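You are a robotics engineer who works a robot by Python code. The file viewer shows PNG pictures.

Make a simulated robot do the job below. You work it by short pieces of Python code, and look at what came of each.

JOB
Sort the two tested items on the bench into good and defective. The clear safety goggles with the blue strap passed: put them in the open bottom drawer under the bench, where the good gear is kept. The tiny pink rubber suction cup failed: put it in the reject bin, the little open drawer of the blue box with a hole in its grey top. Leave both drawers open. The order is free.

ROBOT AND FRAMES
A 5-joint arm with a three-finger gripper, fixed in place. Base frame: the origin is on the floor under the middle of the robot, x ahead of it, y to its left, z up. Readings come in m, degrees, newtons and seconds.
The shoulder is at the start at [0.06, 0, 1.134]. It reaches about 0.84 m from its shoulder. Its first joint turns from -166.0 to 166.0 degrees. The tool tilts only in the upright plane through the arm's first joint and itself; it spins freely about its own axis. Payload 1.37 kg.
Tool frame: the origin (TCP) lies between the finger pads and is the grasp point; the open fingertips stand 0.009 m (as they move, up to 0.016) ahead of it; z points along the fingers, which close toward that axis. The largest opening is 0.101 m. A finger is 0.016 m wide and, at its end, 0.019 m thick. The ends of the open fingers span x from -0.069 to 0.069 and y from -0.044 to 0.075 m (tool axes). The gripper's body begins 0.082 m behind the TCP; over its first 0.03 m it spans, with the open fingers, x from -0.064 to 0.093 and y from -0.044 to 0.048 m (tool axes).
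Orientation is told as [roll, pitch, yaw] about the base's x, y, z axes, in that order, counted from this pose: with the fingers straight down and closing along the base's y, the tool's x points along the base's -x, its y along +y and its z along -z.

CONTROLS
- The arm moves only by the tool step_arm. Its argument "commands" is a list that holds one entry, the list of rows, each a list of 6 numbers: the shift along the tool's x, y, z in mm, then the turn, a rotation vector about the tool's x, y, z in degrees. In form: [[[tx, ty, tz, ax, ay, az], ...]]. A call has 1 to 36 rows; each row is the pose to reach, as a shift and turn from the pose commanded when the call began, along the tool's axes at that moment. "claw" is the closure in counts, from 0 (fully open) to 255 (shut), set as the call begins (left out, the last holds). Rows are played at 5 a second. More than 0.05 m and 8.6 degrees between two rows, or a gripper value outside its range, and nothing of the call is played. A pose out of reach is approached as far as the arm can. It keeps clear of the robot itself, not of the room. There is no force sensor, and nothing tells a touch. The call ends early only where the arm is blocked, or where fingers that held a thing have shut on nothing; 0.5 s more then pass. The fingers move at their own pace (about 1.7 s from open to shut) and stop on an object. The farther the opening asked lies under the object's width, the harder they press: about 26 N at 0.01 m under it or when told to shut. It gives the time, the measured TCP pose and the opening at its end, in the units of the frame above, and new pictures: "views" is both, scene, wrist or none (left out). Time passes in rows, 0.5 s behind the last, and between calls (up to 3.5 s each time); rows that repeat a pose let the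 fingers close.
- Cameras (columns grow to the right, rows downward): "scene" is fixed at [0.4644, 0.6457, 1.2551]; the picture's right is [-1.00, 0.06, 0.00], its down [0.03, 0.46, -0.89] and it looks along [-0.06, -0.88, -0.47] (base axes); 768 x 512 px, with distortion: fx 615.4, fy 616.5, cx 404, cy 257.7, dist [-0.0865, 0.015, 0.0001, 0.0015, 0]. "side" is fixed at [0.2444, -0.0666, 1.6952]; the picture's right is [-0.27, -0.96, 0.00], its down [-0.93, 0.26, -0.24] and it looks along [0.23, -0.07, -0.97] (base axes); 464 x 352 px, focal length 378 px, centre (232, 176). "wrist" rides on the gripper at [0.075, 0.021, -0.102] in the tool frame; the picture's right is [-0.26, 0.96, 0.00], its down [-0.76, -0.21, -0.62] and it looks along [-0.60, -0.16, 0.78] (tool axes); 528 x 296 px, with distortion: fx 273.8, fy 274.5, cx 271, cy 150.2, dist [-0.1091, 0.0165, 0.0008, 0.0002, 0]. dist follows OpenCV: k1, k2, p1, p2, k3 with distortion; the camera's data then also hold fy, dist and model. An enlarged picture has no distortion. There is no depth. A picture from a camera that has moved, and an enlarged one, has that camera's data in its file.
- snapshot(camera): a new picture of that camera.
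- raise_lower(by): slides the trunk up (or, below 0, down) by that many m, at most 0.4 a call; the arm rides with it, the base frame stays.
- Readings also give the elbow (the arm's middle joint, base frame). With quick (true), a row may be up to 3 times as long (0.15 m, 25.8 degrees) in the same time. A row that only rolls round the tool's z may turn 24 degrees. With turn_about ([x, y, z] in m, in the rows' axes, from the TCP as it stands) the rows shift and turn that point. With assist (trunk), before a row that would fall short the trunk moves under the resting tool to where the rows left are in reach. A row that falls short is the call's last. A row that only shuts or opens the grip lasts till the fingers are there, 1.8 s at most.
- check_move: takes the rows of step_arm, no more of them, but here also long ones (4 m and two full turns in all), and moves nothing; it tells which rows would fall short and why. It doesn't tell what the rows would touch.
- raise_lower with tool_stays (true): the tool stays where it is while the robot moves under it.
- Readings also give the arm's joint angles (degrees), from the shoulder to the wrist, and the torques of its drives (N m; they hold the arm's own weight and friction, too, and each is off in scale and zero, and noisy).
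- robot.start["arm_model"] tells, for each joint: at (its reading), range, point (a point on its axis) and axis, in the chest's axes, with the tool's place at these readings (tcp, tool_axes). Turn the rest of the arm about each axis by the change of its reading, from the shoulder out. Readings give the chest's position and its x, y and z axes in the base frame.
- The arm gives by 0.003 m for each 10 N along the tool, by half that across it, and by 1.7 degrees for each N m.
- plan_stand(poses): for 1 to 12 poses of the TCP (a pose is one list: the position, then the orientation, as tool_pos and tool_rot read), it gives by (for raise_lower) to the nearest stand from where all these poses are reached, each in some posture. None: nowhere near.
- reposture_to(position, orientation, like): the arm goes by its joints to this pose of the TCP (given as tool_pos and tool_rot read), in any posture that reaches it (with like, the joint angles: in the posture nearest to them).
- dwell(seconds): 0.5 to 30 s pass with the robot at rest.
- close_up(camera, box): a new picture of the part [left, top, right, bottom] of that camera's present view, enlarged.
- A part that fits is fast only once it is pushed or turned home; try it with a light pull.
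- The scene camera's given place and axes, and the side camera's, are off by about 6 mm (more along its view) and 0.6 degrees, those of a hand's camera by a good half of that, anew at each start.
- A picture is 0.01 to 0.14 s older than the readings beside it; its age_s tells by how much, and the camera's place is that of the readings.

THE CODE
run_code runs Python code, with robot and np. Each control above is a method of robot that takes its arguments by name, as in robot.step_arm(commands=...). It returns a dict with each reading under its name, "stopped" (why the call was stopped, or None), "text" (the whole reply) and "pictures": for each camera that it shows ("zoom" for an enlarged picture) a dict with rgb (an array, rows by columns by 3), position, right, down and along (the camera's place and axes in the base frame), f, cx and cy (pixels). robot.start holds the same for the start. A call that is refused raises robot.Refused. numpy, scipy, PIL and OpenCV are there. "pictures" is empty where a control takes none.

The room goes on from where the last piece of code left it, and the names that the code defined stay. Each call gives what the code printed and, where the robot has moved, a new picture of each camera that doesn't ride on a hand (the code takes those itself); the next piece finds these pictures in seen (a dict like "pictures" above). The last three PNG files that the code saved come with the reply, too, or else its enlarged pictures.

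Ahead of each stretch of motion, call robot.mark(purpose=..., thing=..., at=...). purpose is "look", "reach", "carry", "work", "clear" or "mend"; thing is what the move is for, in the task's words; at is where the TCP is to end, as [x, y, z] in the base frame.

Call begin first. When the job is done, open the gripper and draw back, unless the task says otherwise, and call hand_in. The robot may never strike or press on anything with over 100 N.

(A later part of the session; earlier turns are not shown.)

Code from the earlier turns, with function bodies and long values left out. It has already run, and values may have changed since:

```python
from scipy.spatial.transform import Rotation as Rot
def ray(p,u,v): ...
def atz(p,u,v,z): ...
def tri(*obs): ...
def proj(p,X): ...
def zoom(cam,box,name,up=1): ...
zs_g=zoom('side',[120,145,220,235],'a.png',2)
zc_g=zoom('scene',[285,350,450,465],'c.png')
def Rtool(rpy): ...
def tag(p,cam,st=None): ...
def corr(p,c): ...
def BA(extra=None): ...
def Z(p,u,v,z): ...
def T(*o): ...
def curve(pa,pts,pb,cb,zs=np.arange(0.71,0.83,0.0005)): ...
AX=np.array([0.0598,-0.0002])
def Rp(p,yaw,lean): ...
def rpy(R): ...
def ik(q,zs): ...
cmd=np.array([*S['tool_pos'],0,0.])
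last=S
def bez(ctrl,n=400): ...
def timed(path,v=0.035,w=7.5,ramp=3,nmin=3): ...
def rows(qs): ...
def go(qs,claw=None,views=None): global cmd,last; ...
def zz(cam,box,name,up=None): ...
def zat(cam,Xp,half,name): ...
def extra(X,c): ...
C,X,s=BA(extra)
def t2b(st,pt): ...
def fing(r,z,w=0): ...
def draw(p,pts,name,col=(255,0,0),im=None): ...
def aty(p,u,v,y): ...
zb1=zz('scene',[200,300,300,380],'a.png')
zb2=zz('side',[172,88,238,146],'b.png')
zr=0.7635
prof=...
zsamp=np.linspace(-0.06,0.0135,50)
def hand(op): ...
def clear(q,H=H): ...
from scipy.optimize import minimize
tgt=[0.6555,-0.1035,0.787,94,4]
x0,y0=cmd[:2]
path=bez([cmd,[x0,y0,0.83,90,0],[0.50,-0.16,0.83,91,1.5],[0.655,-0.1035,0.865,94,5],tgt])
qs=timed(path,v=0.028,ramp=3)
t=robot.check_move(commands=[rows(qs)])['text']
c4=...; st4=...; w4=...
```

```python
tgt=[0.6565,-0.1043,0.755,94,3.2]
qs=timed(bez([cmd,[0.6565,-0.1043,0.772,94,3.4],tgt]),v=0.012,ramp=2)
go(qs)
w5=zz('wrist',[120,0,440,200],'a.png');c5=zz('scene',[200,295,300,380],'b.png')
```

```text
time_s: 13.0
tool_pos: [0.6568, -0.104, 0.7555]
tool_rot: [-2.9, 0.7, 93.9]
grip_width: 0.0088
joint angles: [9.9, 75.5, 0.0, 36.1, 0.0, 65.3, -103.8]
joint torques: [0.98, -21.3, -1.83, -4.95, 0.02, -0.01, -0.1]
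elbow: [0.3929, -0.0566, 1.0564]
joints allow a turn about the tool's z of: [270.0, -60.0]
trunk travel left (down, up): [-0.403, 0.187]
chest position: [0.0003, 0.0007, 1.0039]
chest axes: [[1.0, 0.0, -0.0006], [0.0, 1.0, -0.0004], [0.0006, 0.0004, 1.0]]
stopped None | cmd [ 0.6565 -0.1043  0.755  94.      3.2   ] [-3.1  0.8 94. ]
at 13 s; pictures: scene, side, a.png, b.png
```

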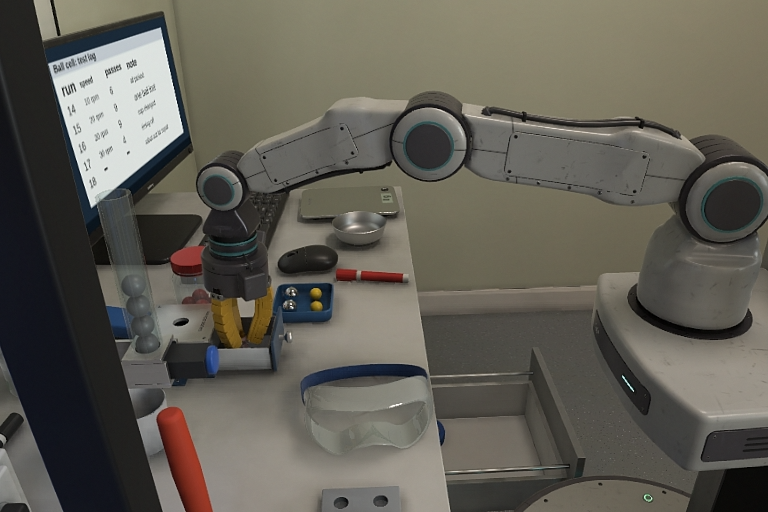

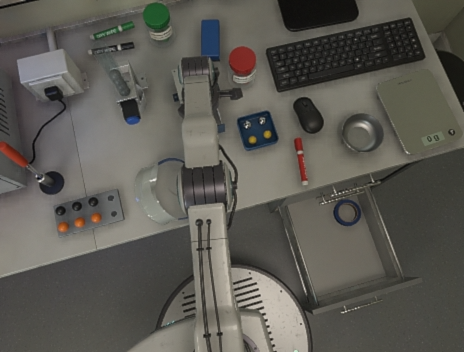

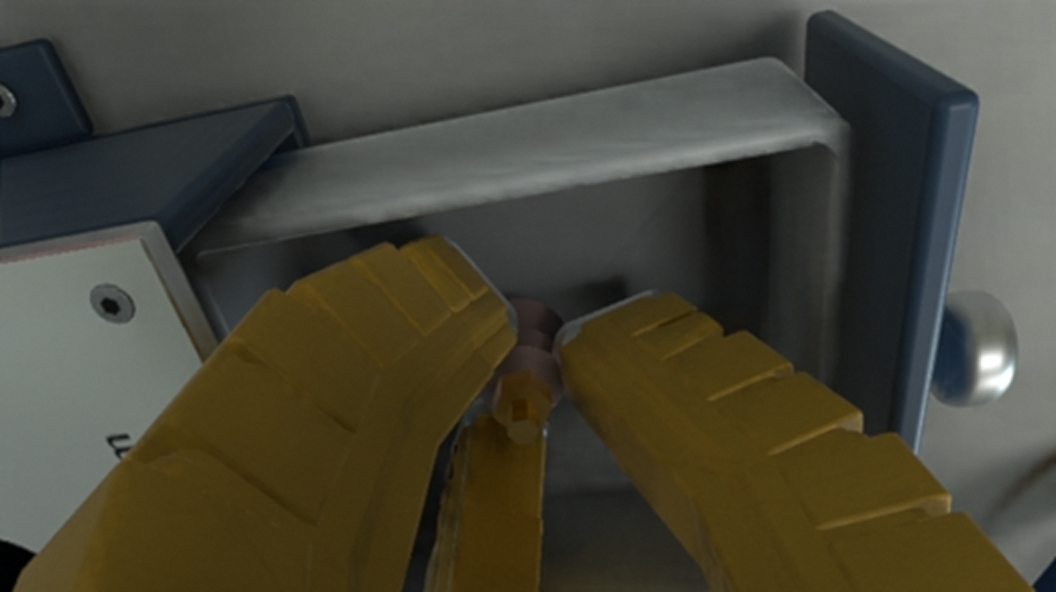

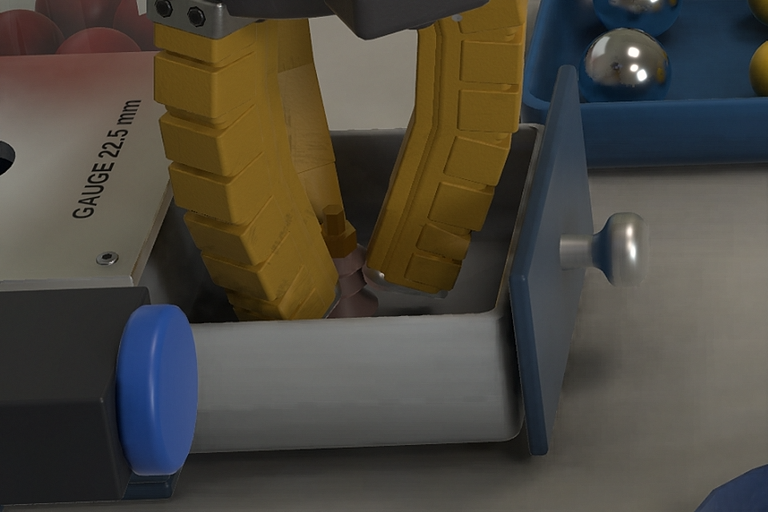

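```python
robot.mark(purpose='clear',thing='pink rubber suction cup',at=[0.652,-0.103,0.815])
go([cmd.copy()],claw=208)
w6=zz('wrist',[120,0,440,200],'a.png');c6=zz('scene',[200,295,300,380],'b.png')
```

```text
time_s: 13.8
tool_pos: [0.6567, -0.1043, 0.7557]
tool_rot: [-2.9, 0.7, 93.9]
grip_width: 0.0181
joint angles: [9.9, 75.5, 0.0, 36.1, 0.0, 65.3, -103.8]
joint torques: [0.88, -20.68, -1.54, -5.27, 0.03, 0.06, -0.1]
elbow: [0.3929, -0.0566, 1.0564]
joints allow a turn about the tool's z of: [270.0, -60.0]
trunk travel left (down, up): [-0.403, 0.187]
chest position: [0.0003, 0.0007, 1.0039]
chest axes: [[1.0, 0.0, -0.0006], [0.0, 1.0, -0.0004], [0.0006, 0.0004, 1.0]]
stopped None | cmd [ 0.6565 -0.1043  0.755  94.      3.2   ] [-3.1  0.8 94. ]
at 14 s; pictures: scene, side, a.png, b.png
```

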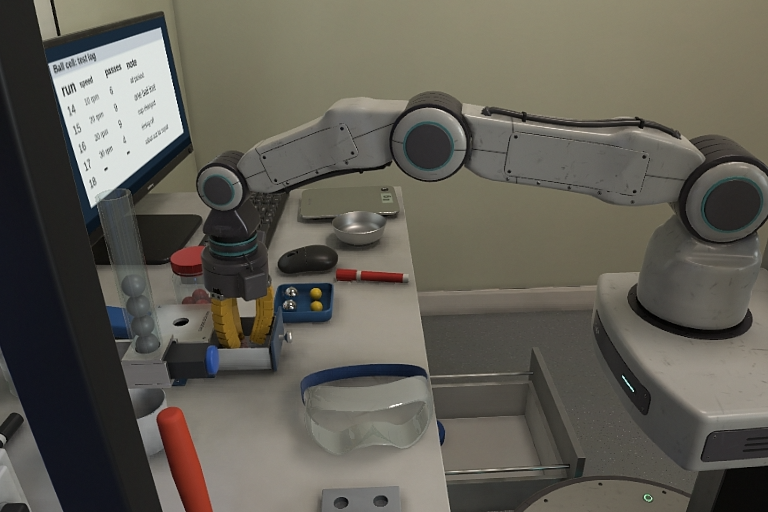

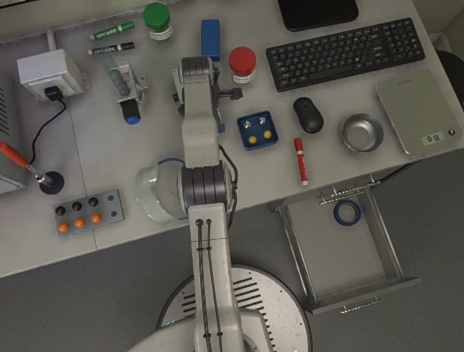

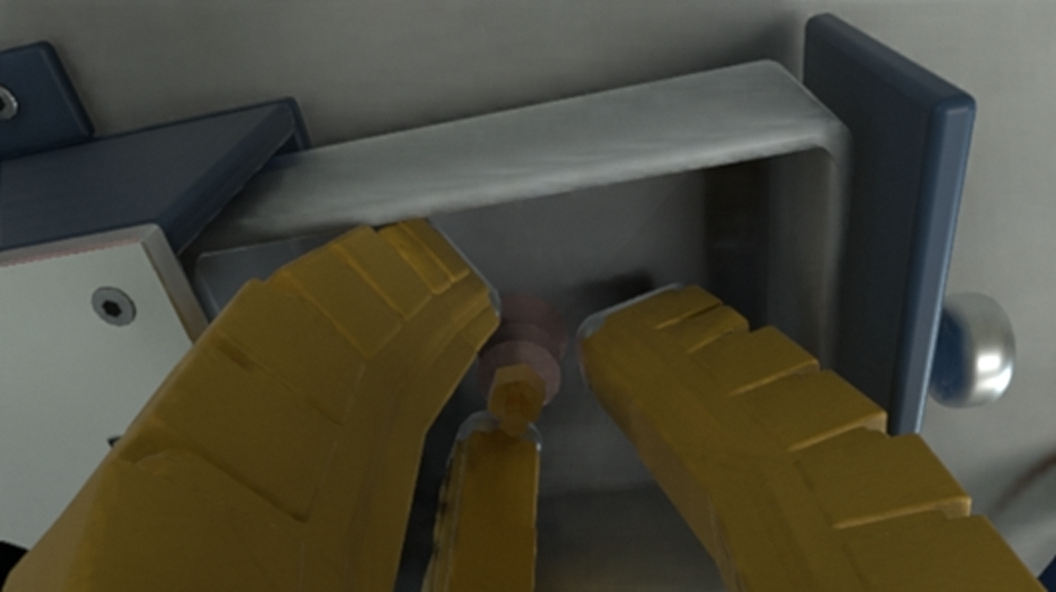

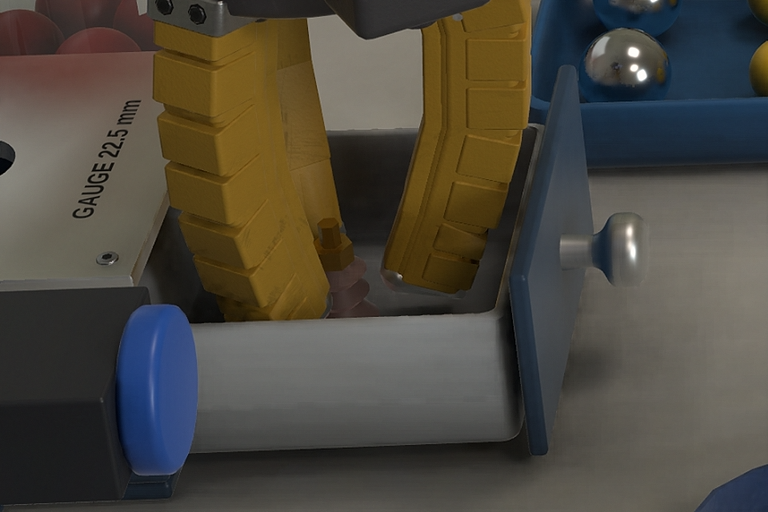

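```python
w6b=zz('wrist',[235,85,325,160],'a.png');c6b=zz('scene',[225,322,265,352],'b.png')
print(T((w5,523,430),(c5,334,209)),T((w6,513,424),(c6,328,223)))
```

```text
(array([ 0.6569, -0.1063,  0.7637]), [0.0006, 0.0006]) (array([ 0.6586, -0.1054,  0.7603]), [0.0006, 0.0006])
at 14 s; pictures: a.png, b.png
```

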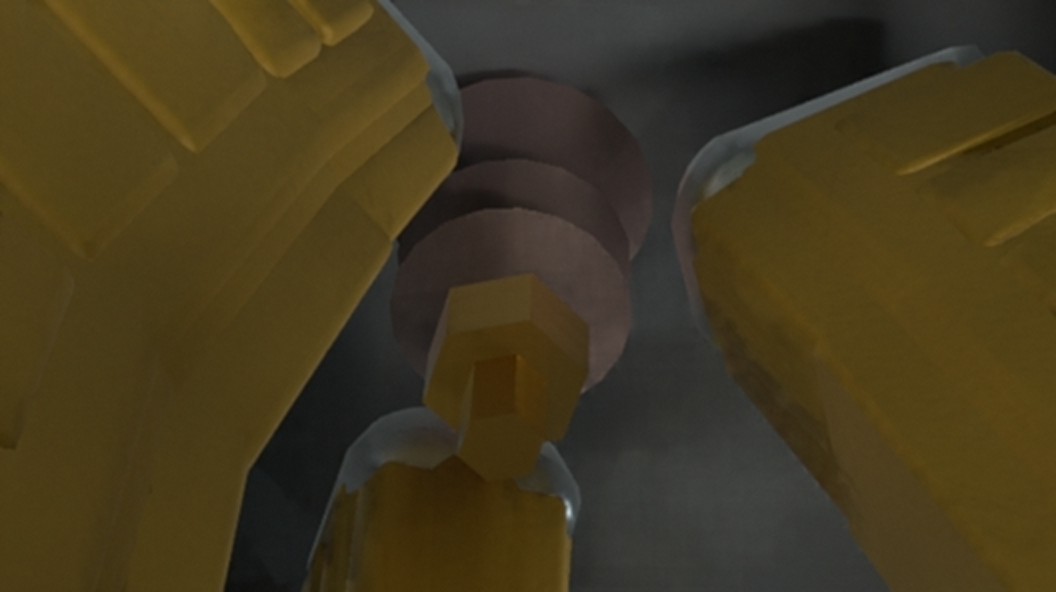

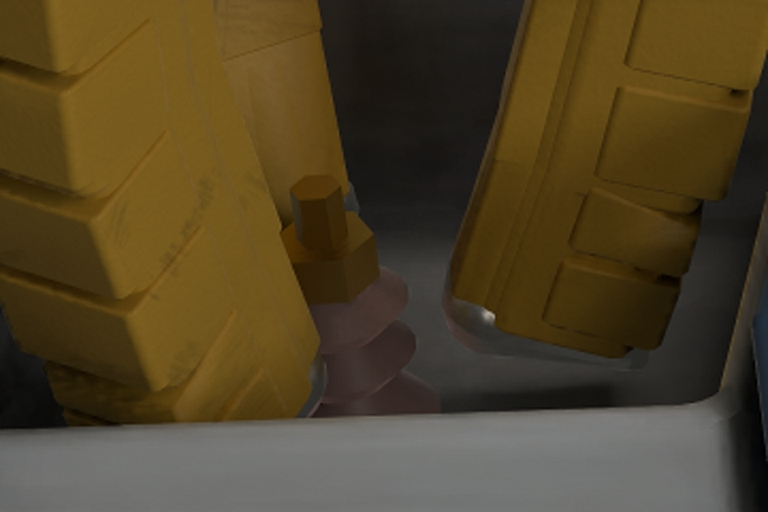

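```python
qs=[[0.6565,-0.1043,0.757,94,3.2],[0.6565,-0.1043,0.761,94,3.2],[0.6565,-0.1043,0.768,94,3.3],[0.656,-0.1043,0.780,94,3.5],[0.655,-0.104,0.795,94,3.8],[0.652,-0.103,0.808,94,4]]
go(qs,claw=194)
w7=zz('wrist',[120,0,440,200],'a.png');c7=zz('scene',[200,295,300,380],'b.png');w7g=zz('wrist',[370,110,528,296],'c.png')
```

```text
time_s: 15.4
tool_pos: [0.6535, -0.1014, 0.811]
tool_rot: [-3.9, 1.1, 93.8]
grip_width: 0.0233
joint angles: [9.8, 67.5, 0.0, 42.4, 0.0, 66.1, -103.7]
joint torques: [0.58, -19.94, -1.2, -5.52, 0.0, 0.17, -0.01]
elbow: [0.3817, -0.0554, 1.1013]
joints allow a turn about the tool's z of: [270.0, -60.0]
trunk travel left (down, up): [-0.403, 0.187]
chest position: [0.0002, 0.0007, 1.0038]
chest axes: [[1.0, 0.0, -0.0005], [0.0, 1.0, -0.0004], [0.0005, 0.0004, 1.0]]
stopped None | cmd [ 0.652 -0.103  0.808 94.     4.   ] [-3.9  1.  94. ]
at 15 s; pictures: scene, side, a.png, b.png, c.png
```

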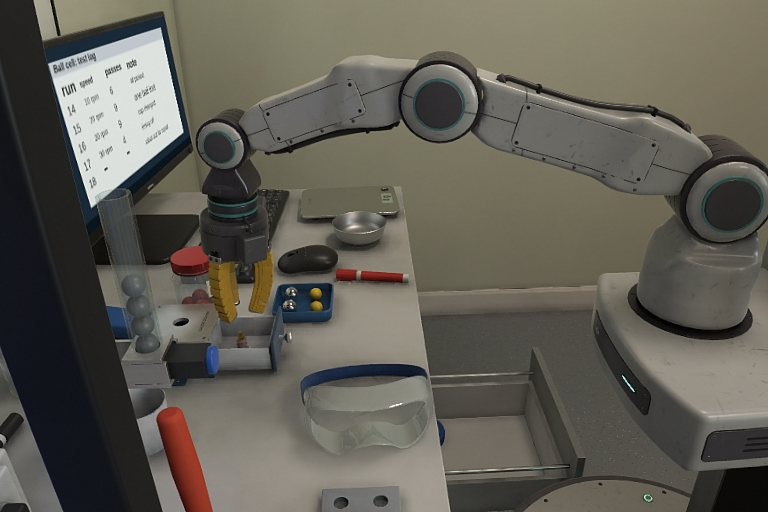

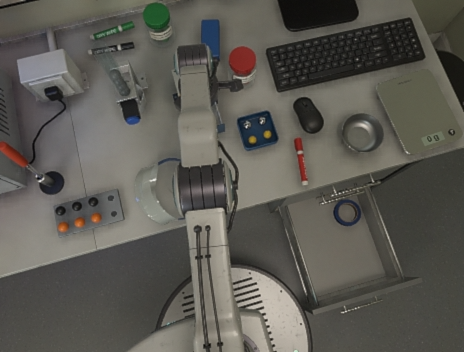

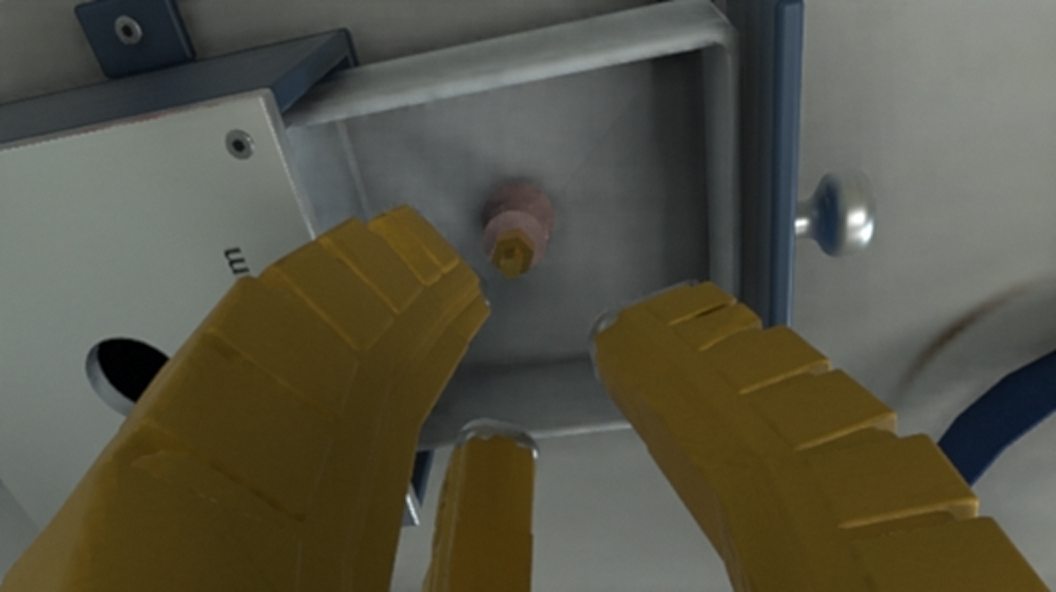

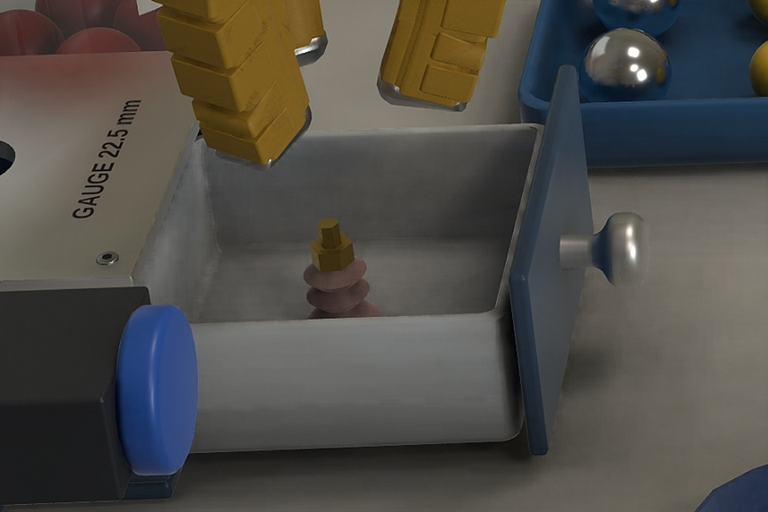

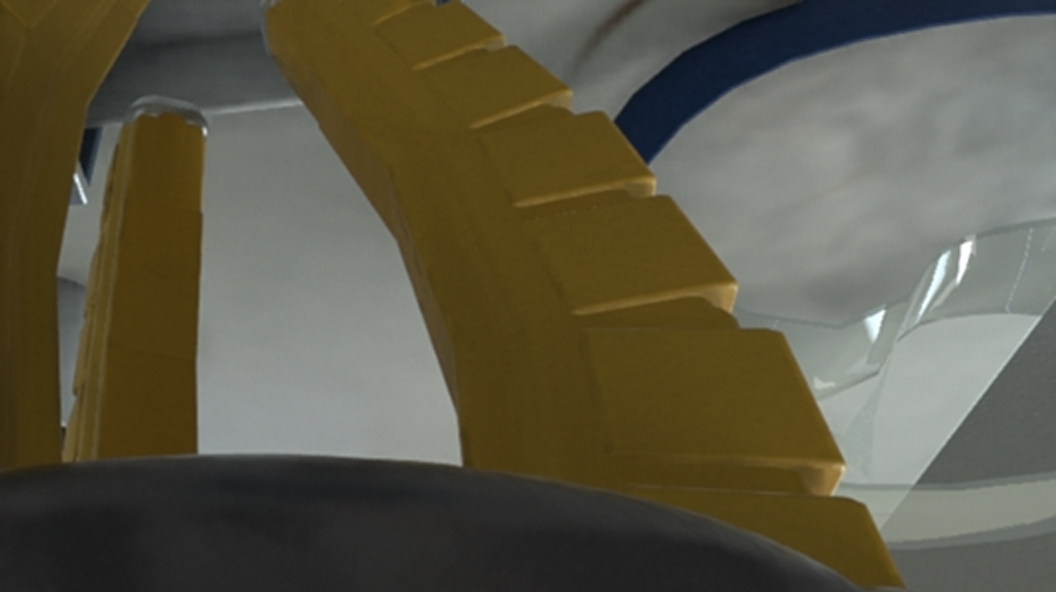

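```python
rear=curve(zs_g,[(318,205),(307,260),(310,320),(320,375),(345,425),(380,478),(430,520),(490,565)],zc_g,[(110,185),(135,160),(180,157),(250,163),(330,165),(400,161),(470,148),(540,128),(600,113),(635,115)])
front=curve(zs_g,[(253,235),(243,300),(243,370),(252,430),(280,490),(320,550)],zc_g,[(150,282),(190,268),(250,267),(330,272),(400,269),(480,256),(560,234),(620,223)])
low=curve(zs_g,[(203,240),(187,320),(192,390),(215,455),(260,520),(310,568)],zc_g,[(130,380),(180,430),(255,466),(300,455),(330,437),(410,420),(490,422),(530,434),(565,430),(620,385)])
print(rear,front,low,Z(zs_g,371,137,0.766),Z(zs_g,527,576,0.766),sep='\n')
robot.mark(purpose='reach',thing='clear safety goggles',at=[0.472,0.092,0.755])
tgt=[0.472,0.092,0.828,184,0]
qs=timed(bez([cmd,[0.625,-0.085,0.86,105,3.5],[0.48,0.085,0.885,180,0],tgt]),v=0.035,w=8)
t=robot.check_move(commands=[rows(qs)])['text'];print(len(qs),t,ik(tgt,1.004))
if t.startswith('every row'):
    go(qs,claw=0);st8=last
    w8=zz('wrist',[0,0,528,296],'a.png');c8=zz('scene',[270,320,470,470],'b.png')
```

```text
[[0.5297 0.0601 0.7905]
 [0.5124 0.0669 0.7935]
 [0.4931 0.0702 0.7945]
 [0.475  0.0709 0.7955]
 [0.4577 0.0671 0.795 ]
 [0.4387 0.0605 0.795 ]
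 [0.4229 0.0495 0.79  ]
 [0.4062 0.0361 0.78  ]]
[[0.5313 0.0848 0.7725]
 [0.5096 0.0915 0.7785]
 [0.487  0.0961 0.7805]
 [0.4672 0.0973 0.782 ]
 [0.4462 0.093  0.7825]
 [0.4248 0.0854 0.7815]]
[[0.5411 0.1046 0.75  ]
 [0.5191 0.1173 0.74  ]
 [0.4945 0.1199 0.7445]
 [0.4708 0.1167 0.7475]
 [0.4482 0.1092 0.7375]
 [0.431  0.0993 0.7245]]
[0.555  0.0418 0.766 ]
[0.4021 0.0274 0.766 ]
15 every row is in reach [ -12.608   37.641  104.764   37.594 -171.392    0.426]
time_s: 18.7
tool_pos: [0.4707, 0.0935, 0.8291]
tool_rot: [0.1, -0.1, -176.0]
grip_width: 0.0989
joint angles: [-12.7, 37.4, 0.0, 105.0, 0.0, 37.6, -171.2]
joint torques: [0.51, -14.74, -0.92, -4.1, 0.05, 0.12, -0.02]
elbow: [0.285, 0.0505, 1.2511]
joints allow a turn about the tool's z of: [340.0, 0.0]
trunk travel left (down, up): [-0.403, 0.187]
chest position: [0.0011, 0.001, 1.0045]
chest axes: [[1.0, 0.0, -0.0001], [0.0, 1.0, -0.001], [0.0001, 0.001, 1.0]]
stopped None | cmd [4.72e-01 9.20e-02 8.28e-01 1.84e+02 0.00e+00] [   0.    0. -176.]
at 19 s; pictures: scene, side, a.png, b.png
```

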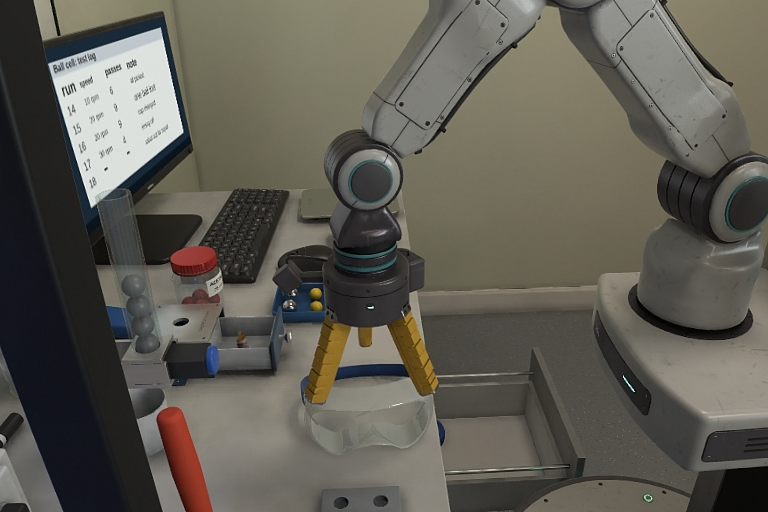

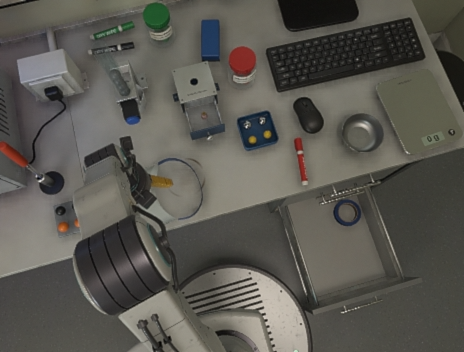

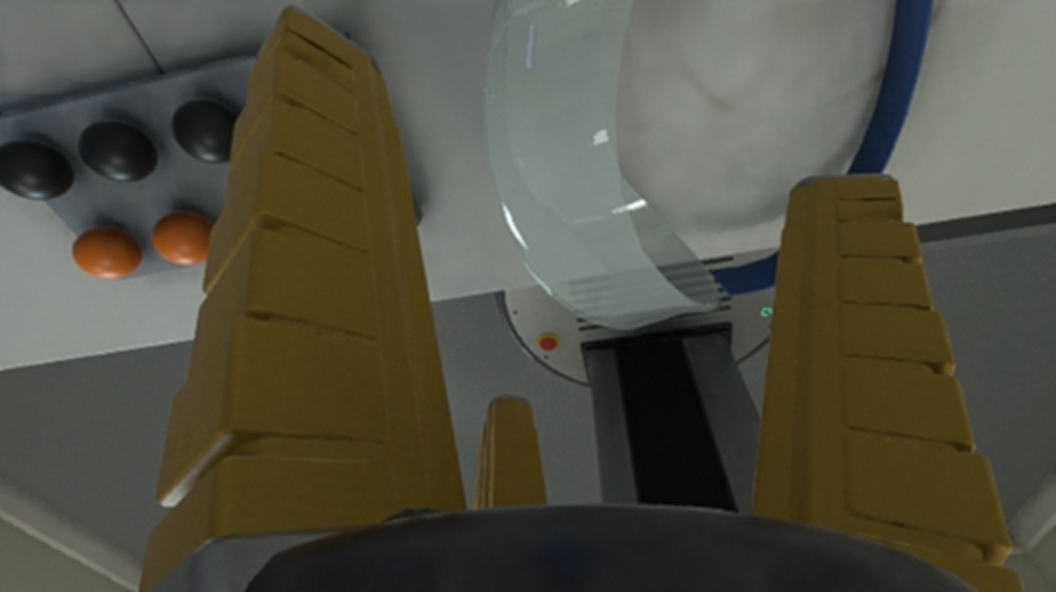

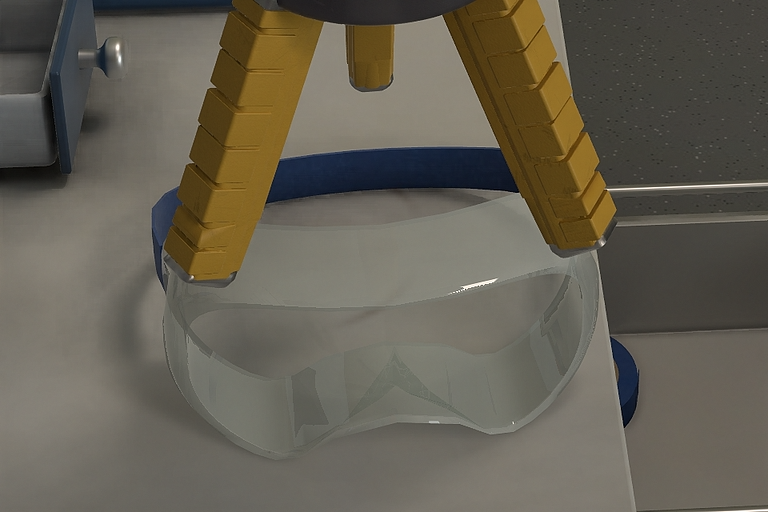

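```python
w8z=zz('wrist',[200,0,420,180],'a.png')
im=draw(w8z,rear,'b.png');im=draw(w8z,front,'b.png',(0,255,0),im);im=draw(w8z,low,'b.png',(0,0,255),im)
a=np.radians(5.4);G0=np.array([0.4785,0.0346,0.7205]);RG=Rot.from_euler('z',a).as_matrix()
for n,c in (('rear',rear),('front',front),('low',low)): print(n,((c-G0)@RG).round(4))
for z in (0.735,0.745): print(z,(np.array([Z(w8,*uv,z) for uv in [(496,5),(485,90),(490,160),(505,220),(530,272)]])-G0)@RG)
```

```text
rear [[ 0.0534  0.0206  0.07  ]
 [ 0.0368  0.029   0.073 ]
 [ 0.0179  0.0341  0.074 ]
 [-0.0001  0.0365  0.075 ]
 [-0.0176  0.0343  0.0745]
 [-0.0372  0.0295  0.0745]
 [-0.054   0.0201  0.0695]
 [-0.0718  0.0083  0.0595]]
front [[ 0.0573  0.045   0.052 ]
 [ 0.0363  0.0537  0.058 ]
 [ 0.0142  0.0604  0.06  ]
 [-0.0053  0.0635  0.0615]
 [-0.0267  0.0612  0.062 ]
 [-0.0487  0.0556  0.061 ]]
low [[ 0.0689  0.0638  0.0295]
 [ 0.0482  0.0785  0.0195]
 [ 0.024   0.0834  0.024 ]
 [ 0.0001  0.0825  0.027 ]
 [-0.0231  0.0771  0.017 ]
 [-0.0412  0.0689  0.004 ]]
0.735 [[ 0.05406499  0.06721032  0.0145    ]
 [ 0.02868411  0.08136167  0.0145    ]
 [ 0.00164346  0.08964318  0.0145    ]
 [-0.0274324   0.09339611  0.0145    ]
 [-0.05876536  0.09133566  0.0145    ]]
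0.745 [[ 0.05485748  0.0660305   0.0245    ]
 [ 0.03071436  0.07946218  0.0245    ]
 [ 0.00503927  0.08731326  0.0245    ]
 [-0.02255266  0.09082548  0.0245    ]
 [-0.0522739   0.08881357  0.0245    ]]
at 19 s; pictures: a.png, b.png
```

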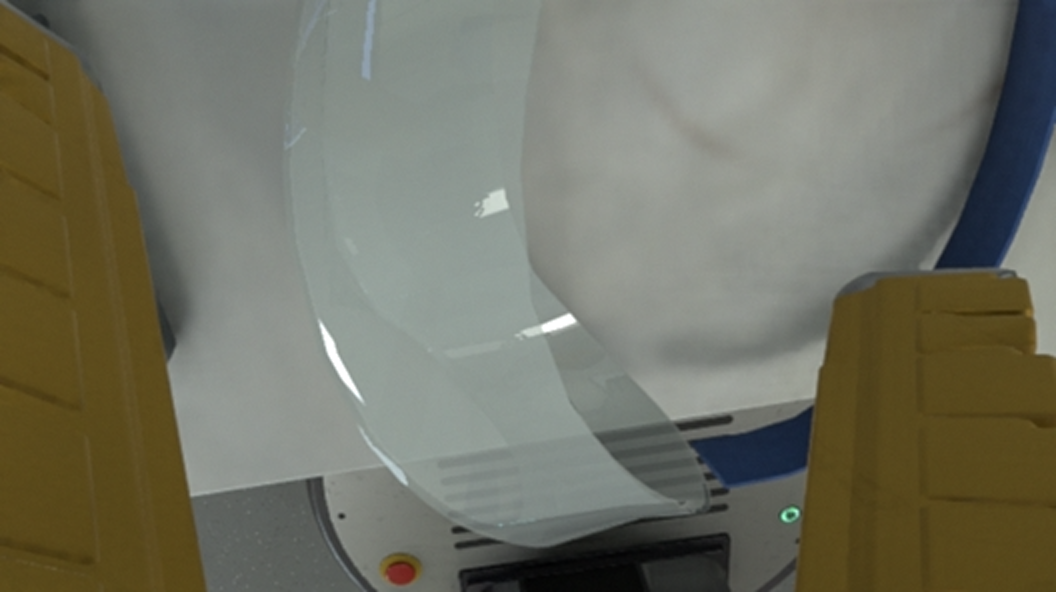

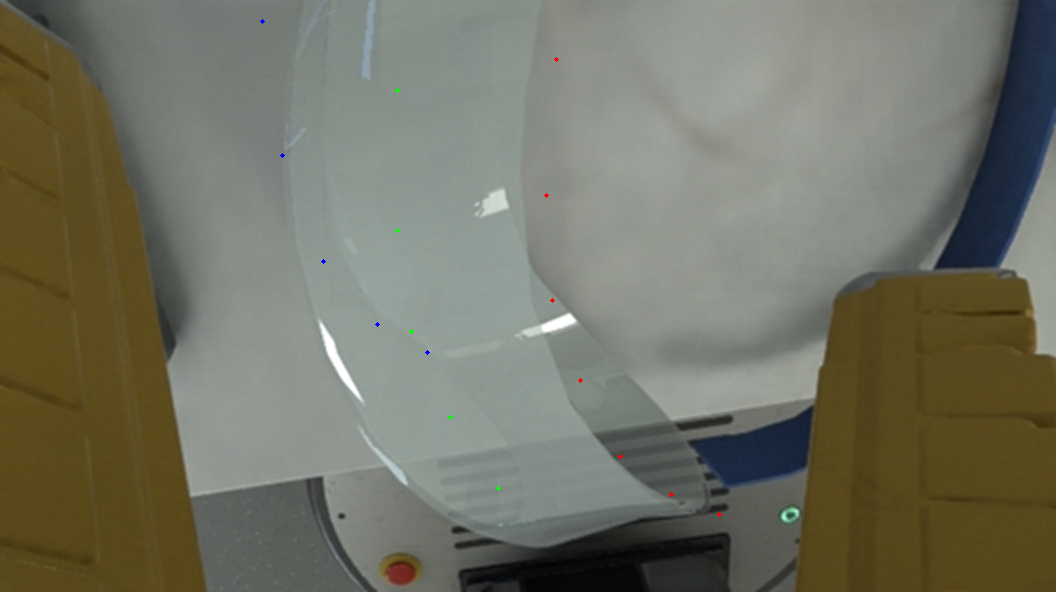

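```python
front=curve(zs_g,[(203,240),(187,320),(192,390),(215,455),(260,520),(310,568)],zc_g,[(150,282),(190,268),(250,267),(330,272),(400,269),(480,256),(560,234),(620,223)])
low=curve(zs_g,[(253,235),(243,300),(243,370),(252,430),(280,490),(320,550)],zc_g,[(130,380),(180,430),(255,466),(300,455),(330,437),(410,420),(490,422),(530,434),(565,430),(620,385)])
lowrear=curve(zs_g,[(365,250),(350,340),(355,410),(372,445),(420,510)],zc_g,[(140,300),(170,335),(240,360),(275,358),(305,340),(370,319),(410,314),(450,318),(520,330),(560,316),(600,285)])
im=draw(w8z,rear,'b.png');im=draw(w8z,front,'b.png',(0,255,0),im);im=draw(w8z,low,'b.png',(0,0,255),im);im=draw(w8z,lowrear,'b.png',(255,0,255),im)
for n,c in (('rear',rear),('front',front),('low',low),('lowrear',lowrear)): print(n,((c-G0)@RG).round(4))
print((np.array(last['tool_pos'])-G0)@RG)
print('rack',Z(zs_g,55,345,0.73),Z(zs_g,107,583,0.73))
```

```text
rear [[ 0.0534  0.0206  0.07  ]
 [ 0.0368  0.029   0.073 ]
 [ 0.0179  0.0341  0.074 ]
 [-0.0001  0.0365  0.075 ]
 [-0.0176  0.0343  0.0745]
 [-0.0372  0.0295  0.0745]
 [-0.054   0.0201  0.0695]
 [-0.0718  0.0083  0.0595]]
front [[ 0.0576  0.0586  0.064 ]
 [ 0.0324  0.0701  0.0715]
 [ 0.0106  0.0752  0.072 ]
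 [-0.0114  0.0749  0.072 ]
 [-0.0351  0.0685  0.07  ]
 [-0.0537  0.0596  0.065 ]]
low [[ 0.0691  0.0499  0.0155]
 [ 0.0522  0.0613  0.0055]
 [ 0.0293  0.0685  0.006 ]
 [ 0.0066  0.0707  0.015 ]
 [-0.0148  0.0688  0.0115]
 [-0.0359  0.0645  0.    ]]
lowrear [[ 0.0548  0.0181  0.002 ]
 [ 0.0245  0.0315  0.012 ]
 [-0.0008  0.0363  0.021 ]
 [-0.0131  0.0353  0.018 ]
 [-0.0362  0.029   0.0045]]
[-0.0022224   0.05937264  0.1086    ]
rack [0.5256 0.1632 0.73  ] [0.4432 0.163  0.73  ]
at 19 s; pictures: b.png
```

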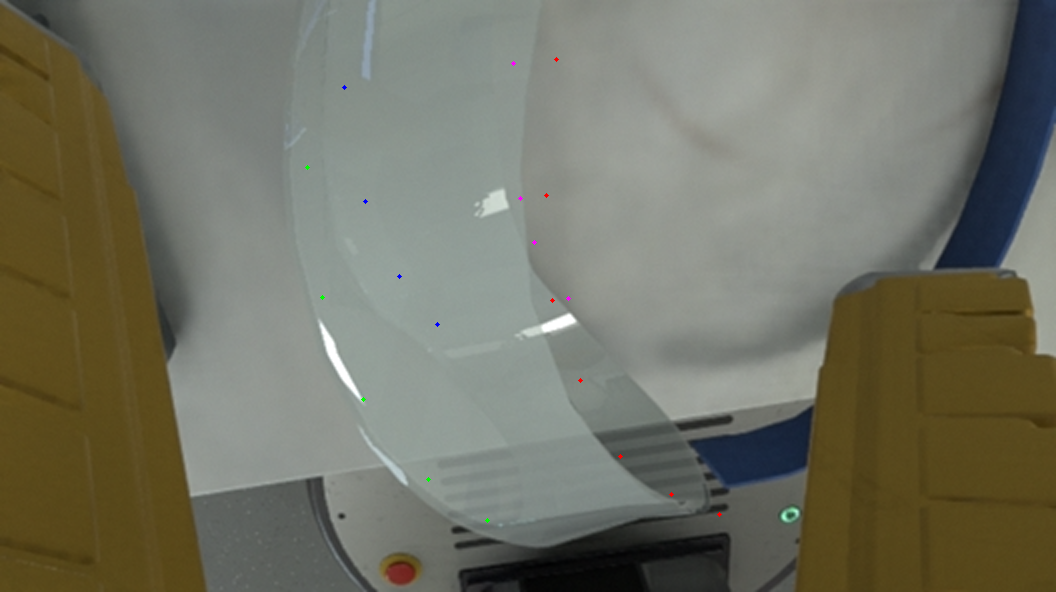

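```python
robot.mark(purpose='reach',thing='clear safety goggles',at=[0.473,0.098,0.757])
tgt=[0.473,0.098,0.757,184,0]
qs=timed(bez([cmd,[0.473,0.098,0.805,184,0],tgt]),v=0.022,ramp=2)
go(qs)
w9=zz('wrist',[0,0,528,296],'c.png')
if not last['stopped'] and abs(last['tool_pos'][2]-0.757)<0.003:
    go([tgt],claw=175);st10=last
    w10=zz('wrist',[0,0,528,296],'a.png');c10=zz('scene',[270,320,470,470],'b.png')
```

```text
time_s: 20.4
tool_pos: [0.4722, 0.0992, 0.7582]
tool_rot: [0.1, -0.1, -176.1]
grip_width: 0.0989
joint angles: [-13.4, 46.9, 0.0, 105.3, 0.0, 27.8, -170.4]
joint torques: [0.07, -15.64, -1.29, -3.16, 0.01, 0.04, -0.04]
elbow: [0.3237, 0.0646, 1.2063]
joints allow a turn about the tool's z of: [340.0, 0.0]
trunk travel left (down, up): [-0.403, 0.187]
chest position: [0.0012, 0.001, 1.0045]
chest axes: [[1.0, 0.0, -0.0002], [0.0, 1.0, -0.001], [0.0002, 0.001, 1.0]]
stopped None | cmd [4.73e-01 9.80e-02 7.57e-01 1.84e+02 0.00e+00] [   0.    0. -176.]
time_s: 21.7
tool_pos: [0.4721, 0.0995, 0.7584]
tool_rot: [0.1, -0.2, -176.1]
grip_width: 0.0478
joint angles: [-13.4, 46.9, 0.0, 105.2, 0.0, 28.0, -170.4]
joint torques: [0.68, -14.65, -1.34, -3.33, -0.02, 0.29, -0.05]
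elbow: [0.3237, 0.0646, 1.2063]
joints allow a turn about the tool's z of: [340.0, 0.0]
trunk travel left (down, up): [-0.403, 0.187]
chest position: [0.0011, 0.001, 1.0045]
chest axes: [[1.0, 0.0, -0.0001], [0.0, 1.0, -0.001], [0.0001, 0.001, 1.0]]
stopped None | cmd [4.73e-01 9.80e-02 7.57e-01 1.84e+02 0.00e+00] [   0.    0. -176.]
at 22 s; pictures: scene, side, c.png, a.png, b.png
```

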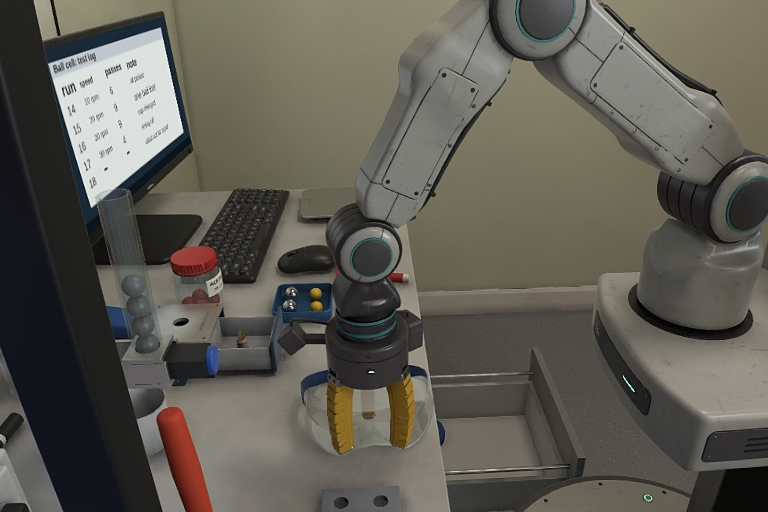

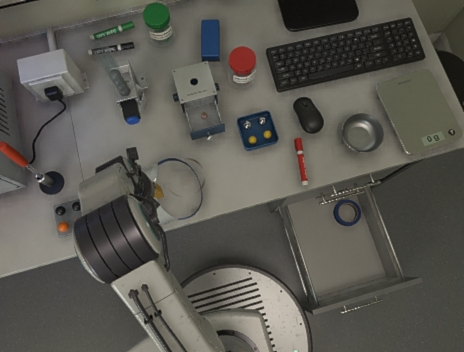

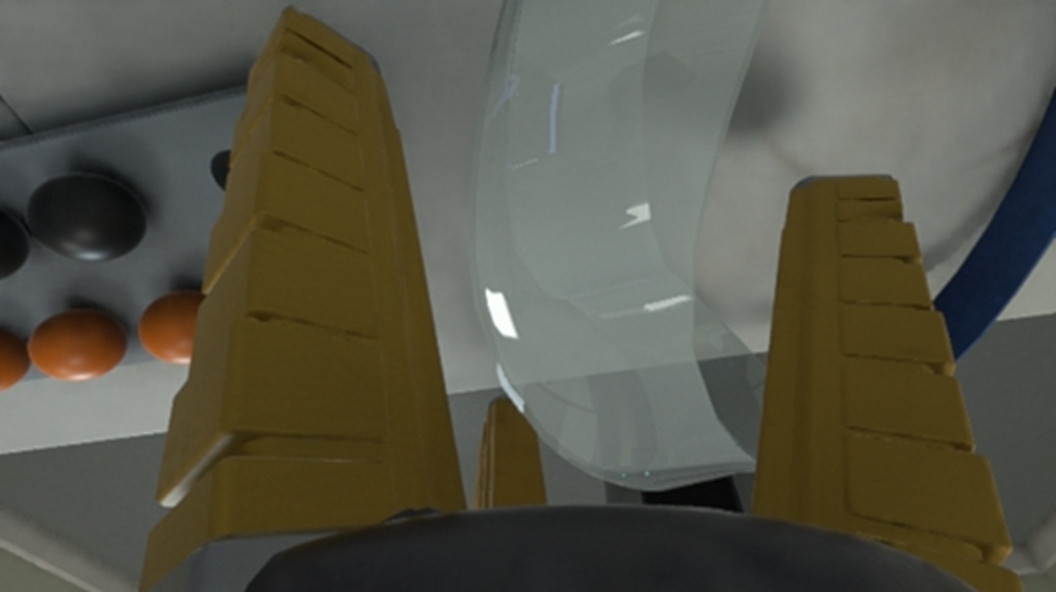

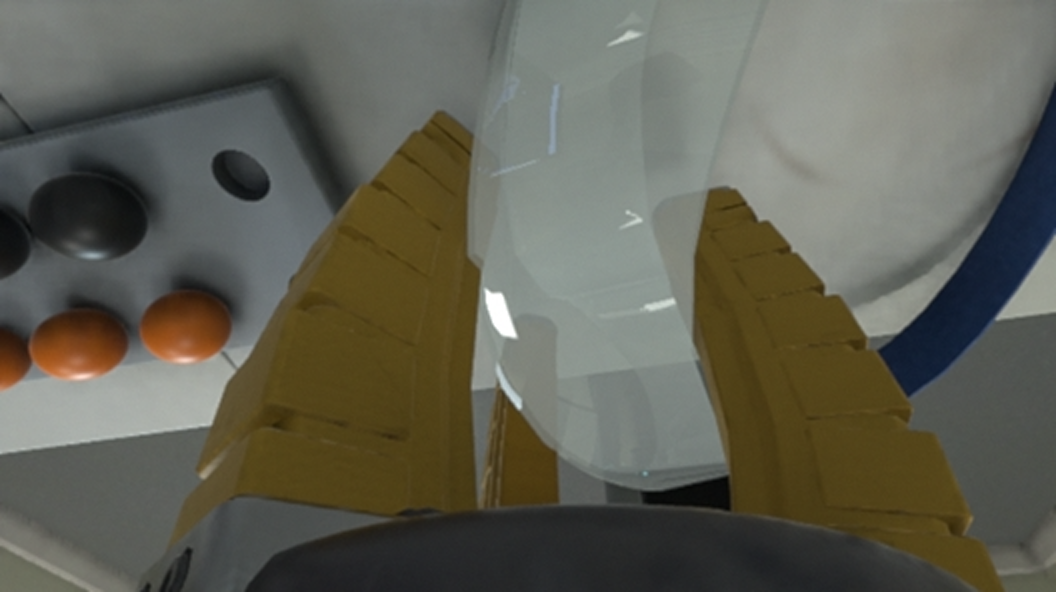

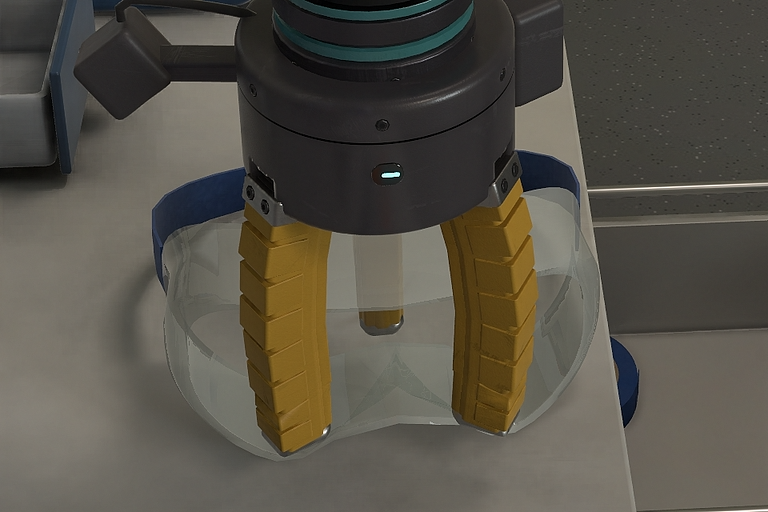

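```python
np.set_printoptions(suppress=True)
def pol(q): d=np.array(q[:2])-AX;return [np.degrees(np.arctan2(d[1],d[0])),np.linalg.norm(d),*q[2:]]
def unpol(P): a=np.radians(P[:,0]);return np.c_[AX[0]+P[:,1]*np.cos(a),AX[1]+P[:,1]*np.sin(a),P[:,2:]]
from scipy.interpolate import BSpline
def bsp(c,n=600):
    c=np.array(c,float);m=len(c);kn=np.r_[[0]*3,np.linspace(0,1,m-2),[1]*3]
    return BSpline(kn,c,3)(np.linspace(0,1,n))
tgt=[0.232,-0.475,0.60,90,0]
a=pol(cmd);b=pol(tgt)
path=unpol(bsp([a,[a[0],a[1],0.815,184,0],[0,0.425,0.85,169,0],[-35,0.445,0.85,129,0],[-66,0.49,0.845,95,0],[b[0],b[1],0.72,90,0],b]))
qs=timed(path,v=0.04,w=7.5,ramp=4)
gog=np.array([[x,y,0.038] for x,y in [(-.085,.02),(.085,.02),(0,-.015),(-.05,-.005),(.05,-.005),(-.085,.09),(.085,.09),(0,.145),(-.05,.135),(.05,.135)]])
for q in qs:
    P=(Rp(q[:3],q[3],q[4])@gog.T).T+q[:3];print(q.round(3),ik(q,1.0045)[4:],'maxx %.3f bottom %.3f'%(P[:,0].max(),P[0,2]))
t=robot.check_move(commands=[rows(qs)])['text'];print(len(qs),t,ik([0.232,-0.475,0.103,90,0],1.0045-0.38))
```

```text
[  0.473   0.098   0.762 183.981   0.   ] [-170.629    0.425] maxx 0.564 bottom 0.724
[  0.474   0.096   0.777 183.665   0.   ] [-170.595    0.425] maxx 0.564 bottom 0.739
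[  0.476   0.086   0.799 182.097   0.   ] [-170.421    0.426] maxx 0.564 bottom 0.761
[  0.481   0.06    0.821 178.04    0.   ] [-169.966    0.428] maxx 0.565 bottom 0.783
[  0.486   0.022   0.834 172.353   0.   ] [-169.312    0.431] maxx 0.567 bottom 0.796
[  0.488  -0.017   0.841 166.409   0.   ] [-168.613    0.434] maxx 0.566 bottom 0.803
[  0.486  -0.056   0.845 160.418   0.   ] [-167.894    0.437] maxx 0.560 bottom 0.807
[  0.482  -0.096   0.848 154.438   0.   ] [-167.171    0.44 ] maxx 0.550 bottom 0.810
[  0.475  -0.135   0.849 148.498   0.   ] [-166.457    0.443] maxx 0.537 bottom 0.811
[  0.464  -0.173   0.849 142.619   0.   ] [-165.761    0.447] maxx 0.519 bottom 0.811
[  0.451  -0.21    0.849 136.815   0.   ] [-165.091    0.451] maxx 0.499 bottom 0.811
[  0.434  -0.247   0.849 131.101   0.   ] [-164.453    0.455] maxx 0.475 bottom 0.811
[  0.415  -0.282   0.849 125.491   0.   ] [-163.855    0.46 ] maxx 0.448 bottom 0.811
[  0.394  -0.315   0.848 119.988   0.   ] [-163.294    0.466] maxx 0.423 bottom 0.810
[  0.37   -0.347   0.845 114.595   0.   ] [-162.762    0.471] maxx 0.395 bottom 0.807
[  0.344  -0.377   0.84  109.33    0.   ] [-162.251    0.477] maxx 0.366 bottom 0.802
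[  0.317  -0.404   0.831 104.251   0.   ] [-161.757    0.483] maxx 0.334 bottom 0.793
[ 0.29  -0.428  0.815 99.533  0.   ] [-161.279    0.488] maxx 0.305 bottom 0.777
[ 0.266 -0.448  0.79  95.607  0.   ] [-160.839    0.493] maxx 0.281 bottom 0.752
[ 0.25  -0.461  0.756 92.914  0.   ] [-160.5      0.498] maxx 0.265 bottom 0.718
[ 0.24  -0.468  0.719 91.337  0.   ] [-160.279    0.504] maxx 0.255 bottom 0.681
[ 0.235 -0.472  0.679 90.495  0.   ] [-160.149    0.512] maxx 0.250 bottom 0.641
[ 0.233 -0.474  0.645 90.136  0.   ] [-160.089    0.52 ] maxx 0.248 bottom 0.607
[ 0.232 -0.475  0.62  90.025  0.   ] [-160.07     0.527] maxx 0.247 bottom 0.582
[ 0.232 -0.475  0.605 90.001  0.   ] [-160.066    0.531] maxx 0.247 bottom 0.567
[ 0.232 -0.475  0.6   90.     0.   ] [-160.065    0.533] maxx 0.247 bottom 0.562
26 every row is in reach [  70.065   99.24    46.496   34.263 -160.065    0.581]
at 22 s; pictures: scene, side
```

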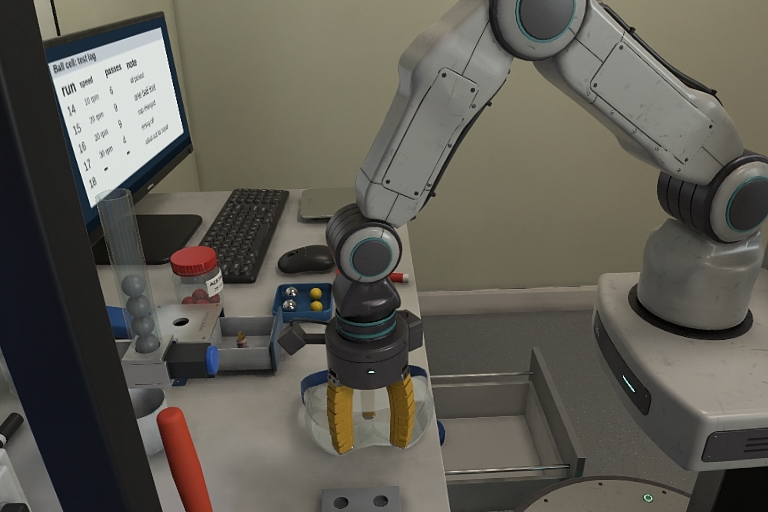

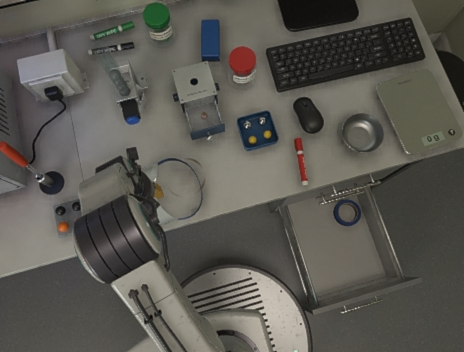

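```python
robot.mark(purpose='carry',thing='clear safety goggles',at=[0.232,-0.475,0.104])
go(qs);st11=last
w11=zz('wrist',[0,0,528,296],'a.png');s11=zz('side',[262,165,442,325],'b.png');c11=zat('scene',[0.19,-0.475,0.62],90,'c.png')
print(robot.check_move(commands=[rows([[0.232,-0.475,z,90,0] for z in (0.56,0.52,0.49,0.47)])])['text'])
```

```text
time_s: 27.9
tool_pos: [0.232, -0.4758, 0.5984]
tool_rot: [0.0, 0.0, 90.1]
grip_width: 0.0477
joint angles: [70.0, 78.1, 0.0, 70.5, 0.0, 31.2, -160.1]
joint torques: [-0.12, -19.22, -1.42, -4.36, 0.05, -0.01, -0.08]
elbow: [0.174, -0.3178, 1.0419]
joints allow a turn about the tool's z of: [330.0, -10.0]
trunk travel left (down, up): [-0.403, 0.187]
chest position: [-0.0014, -0.0003, 1.0051]
chest axes: [[1.0, 0.0, 0.0005], [0.0, 1.0, 0.0008], [-0.0005, -0.0008, 1.0]]
stopped None | cmd [ 0.232 -0.475  0.6   90.     0.   ] [ 0.  0. 90.]
every row is in reach
at 28 s; pictures: scene, side, a.png, b.png, c.png
```

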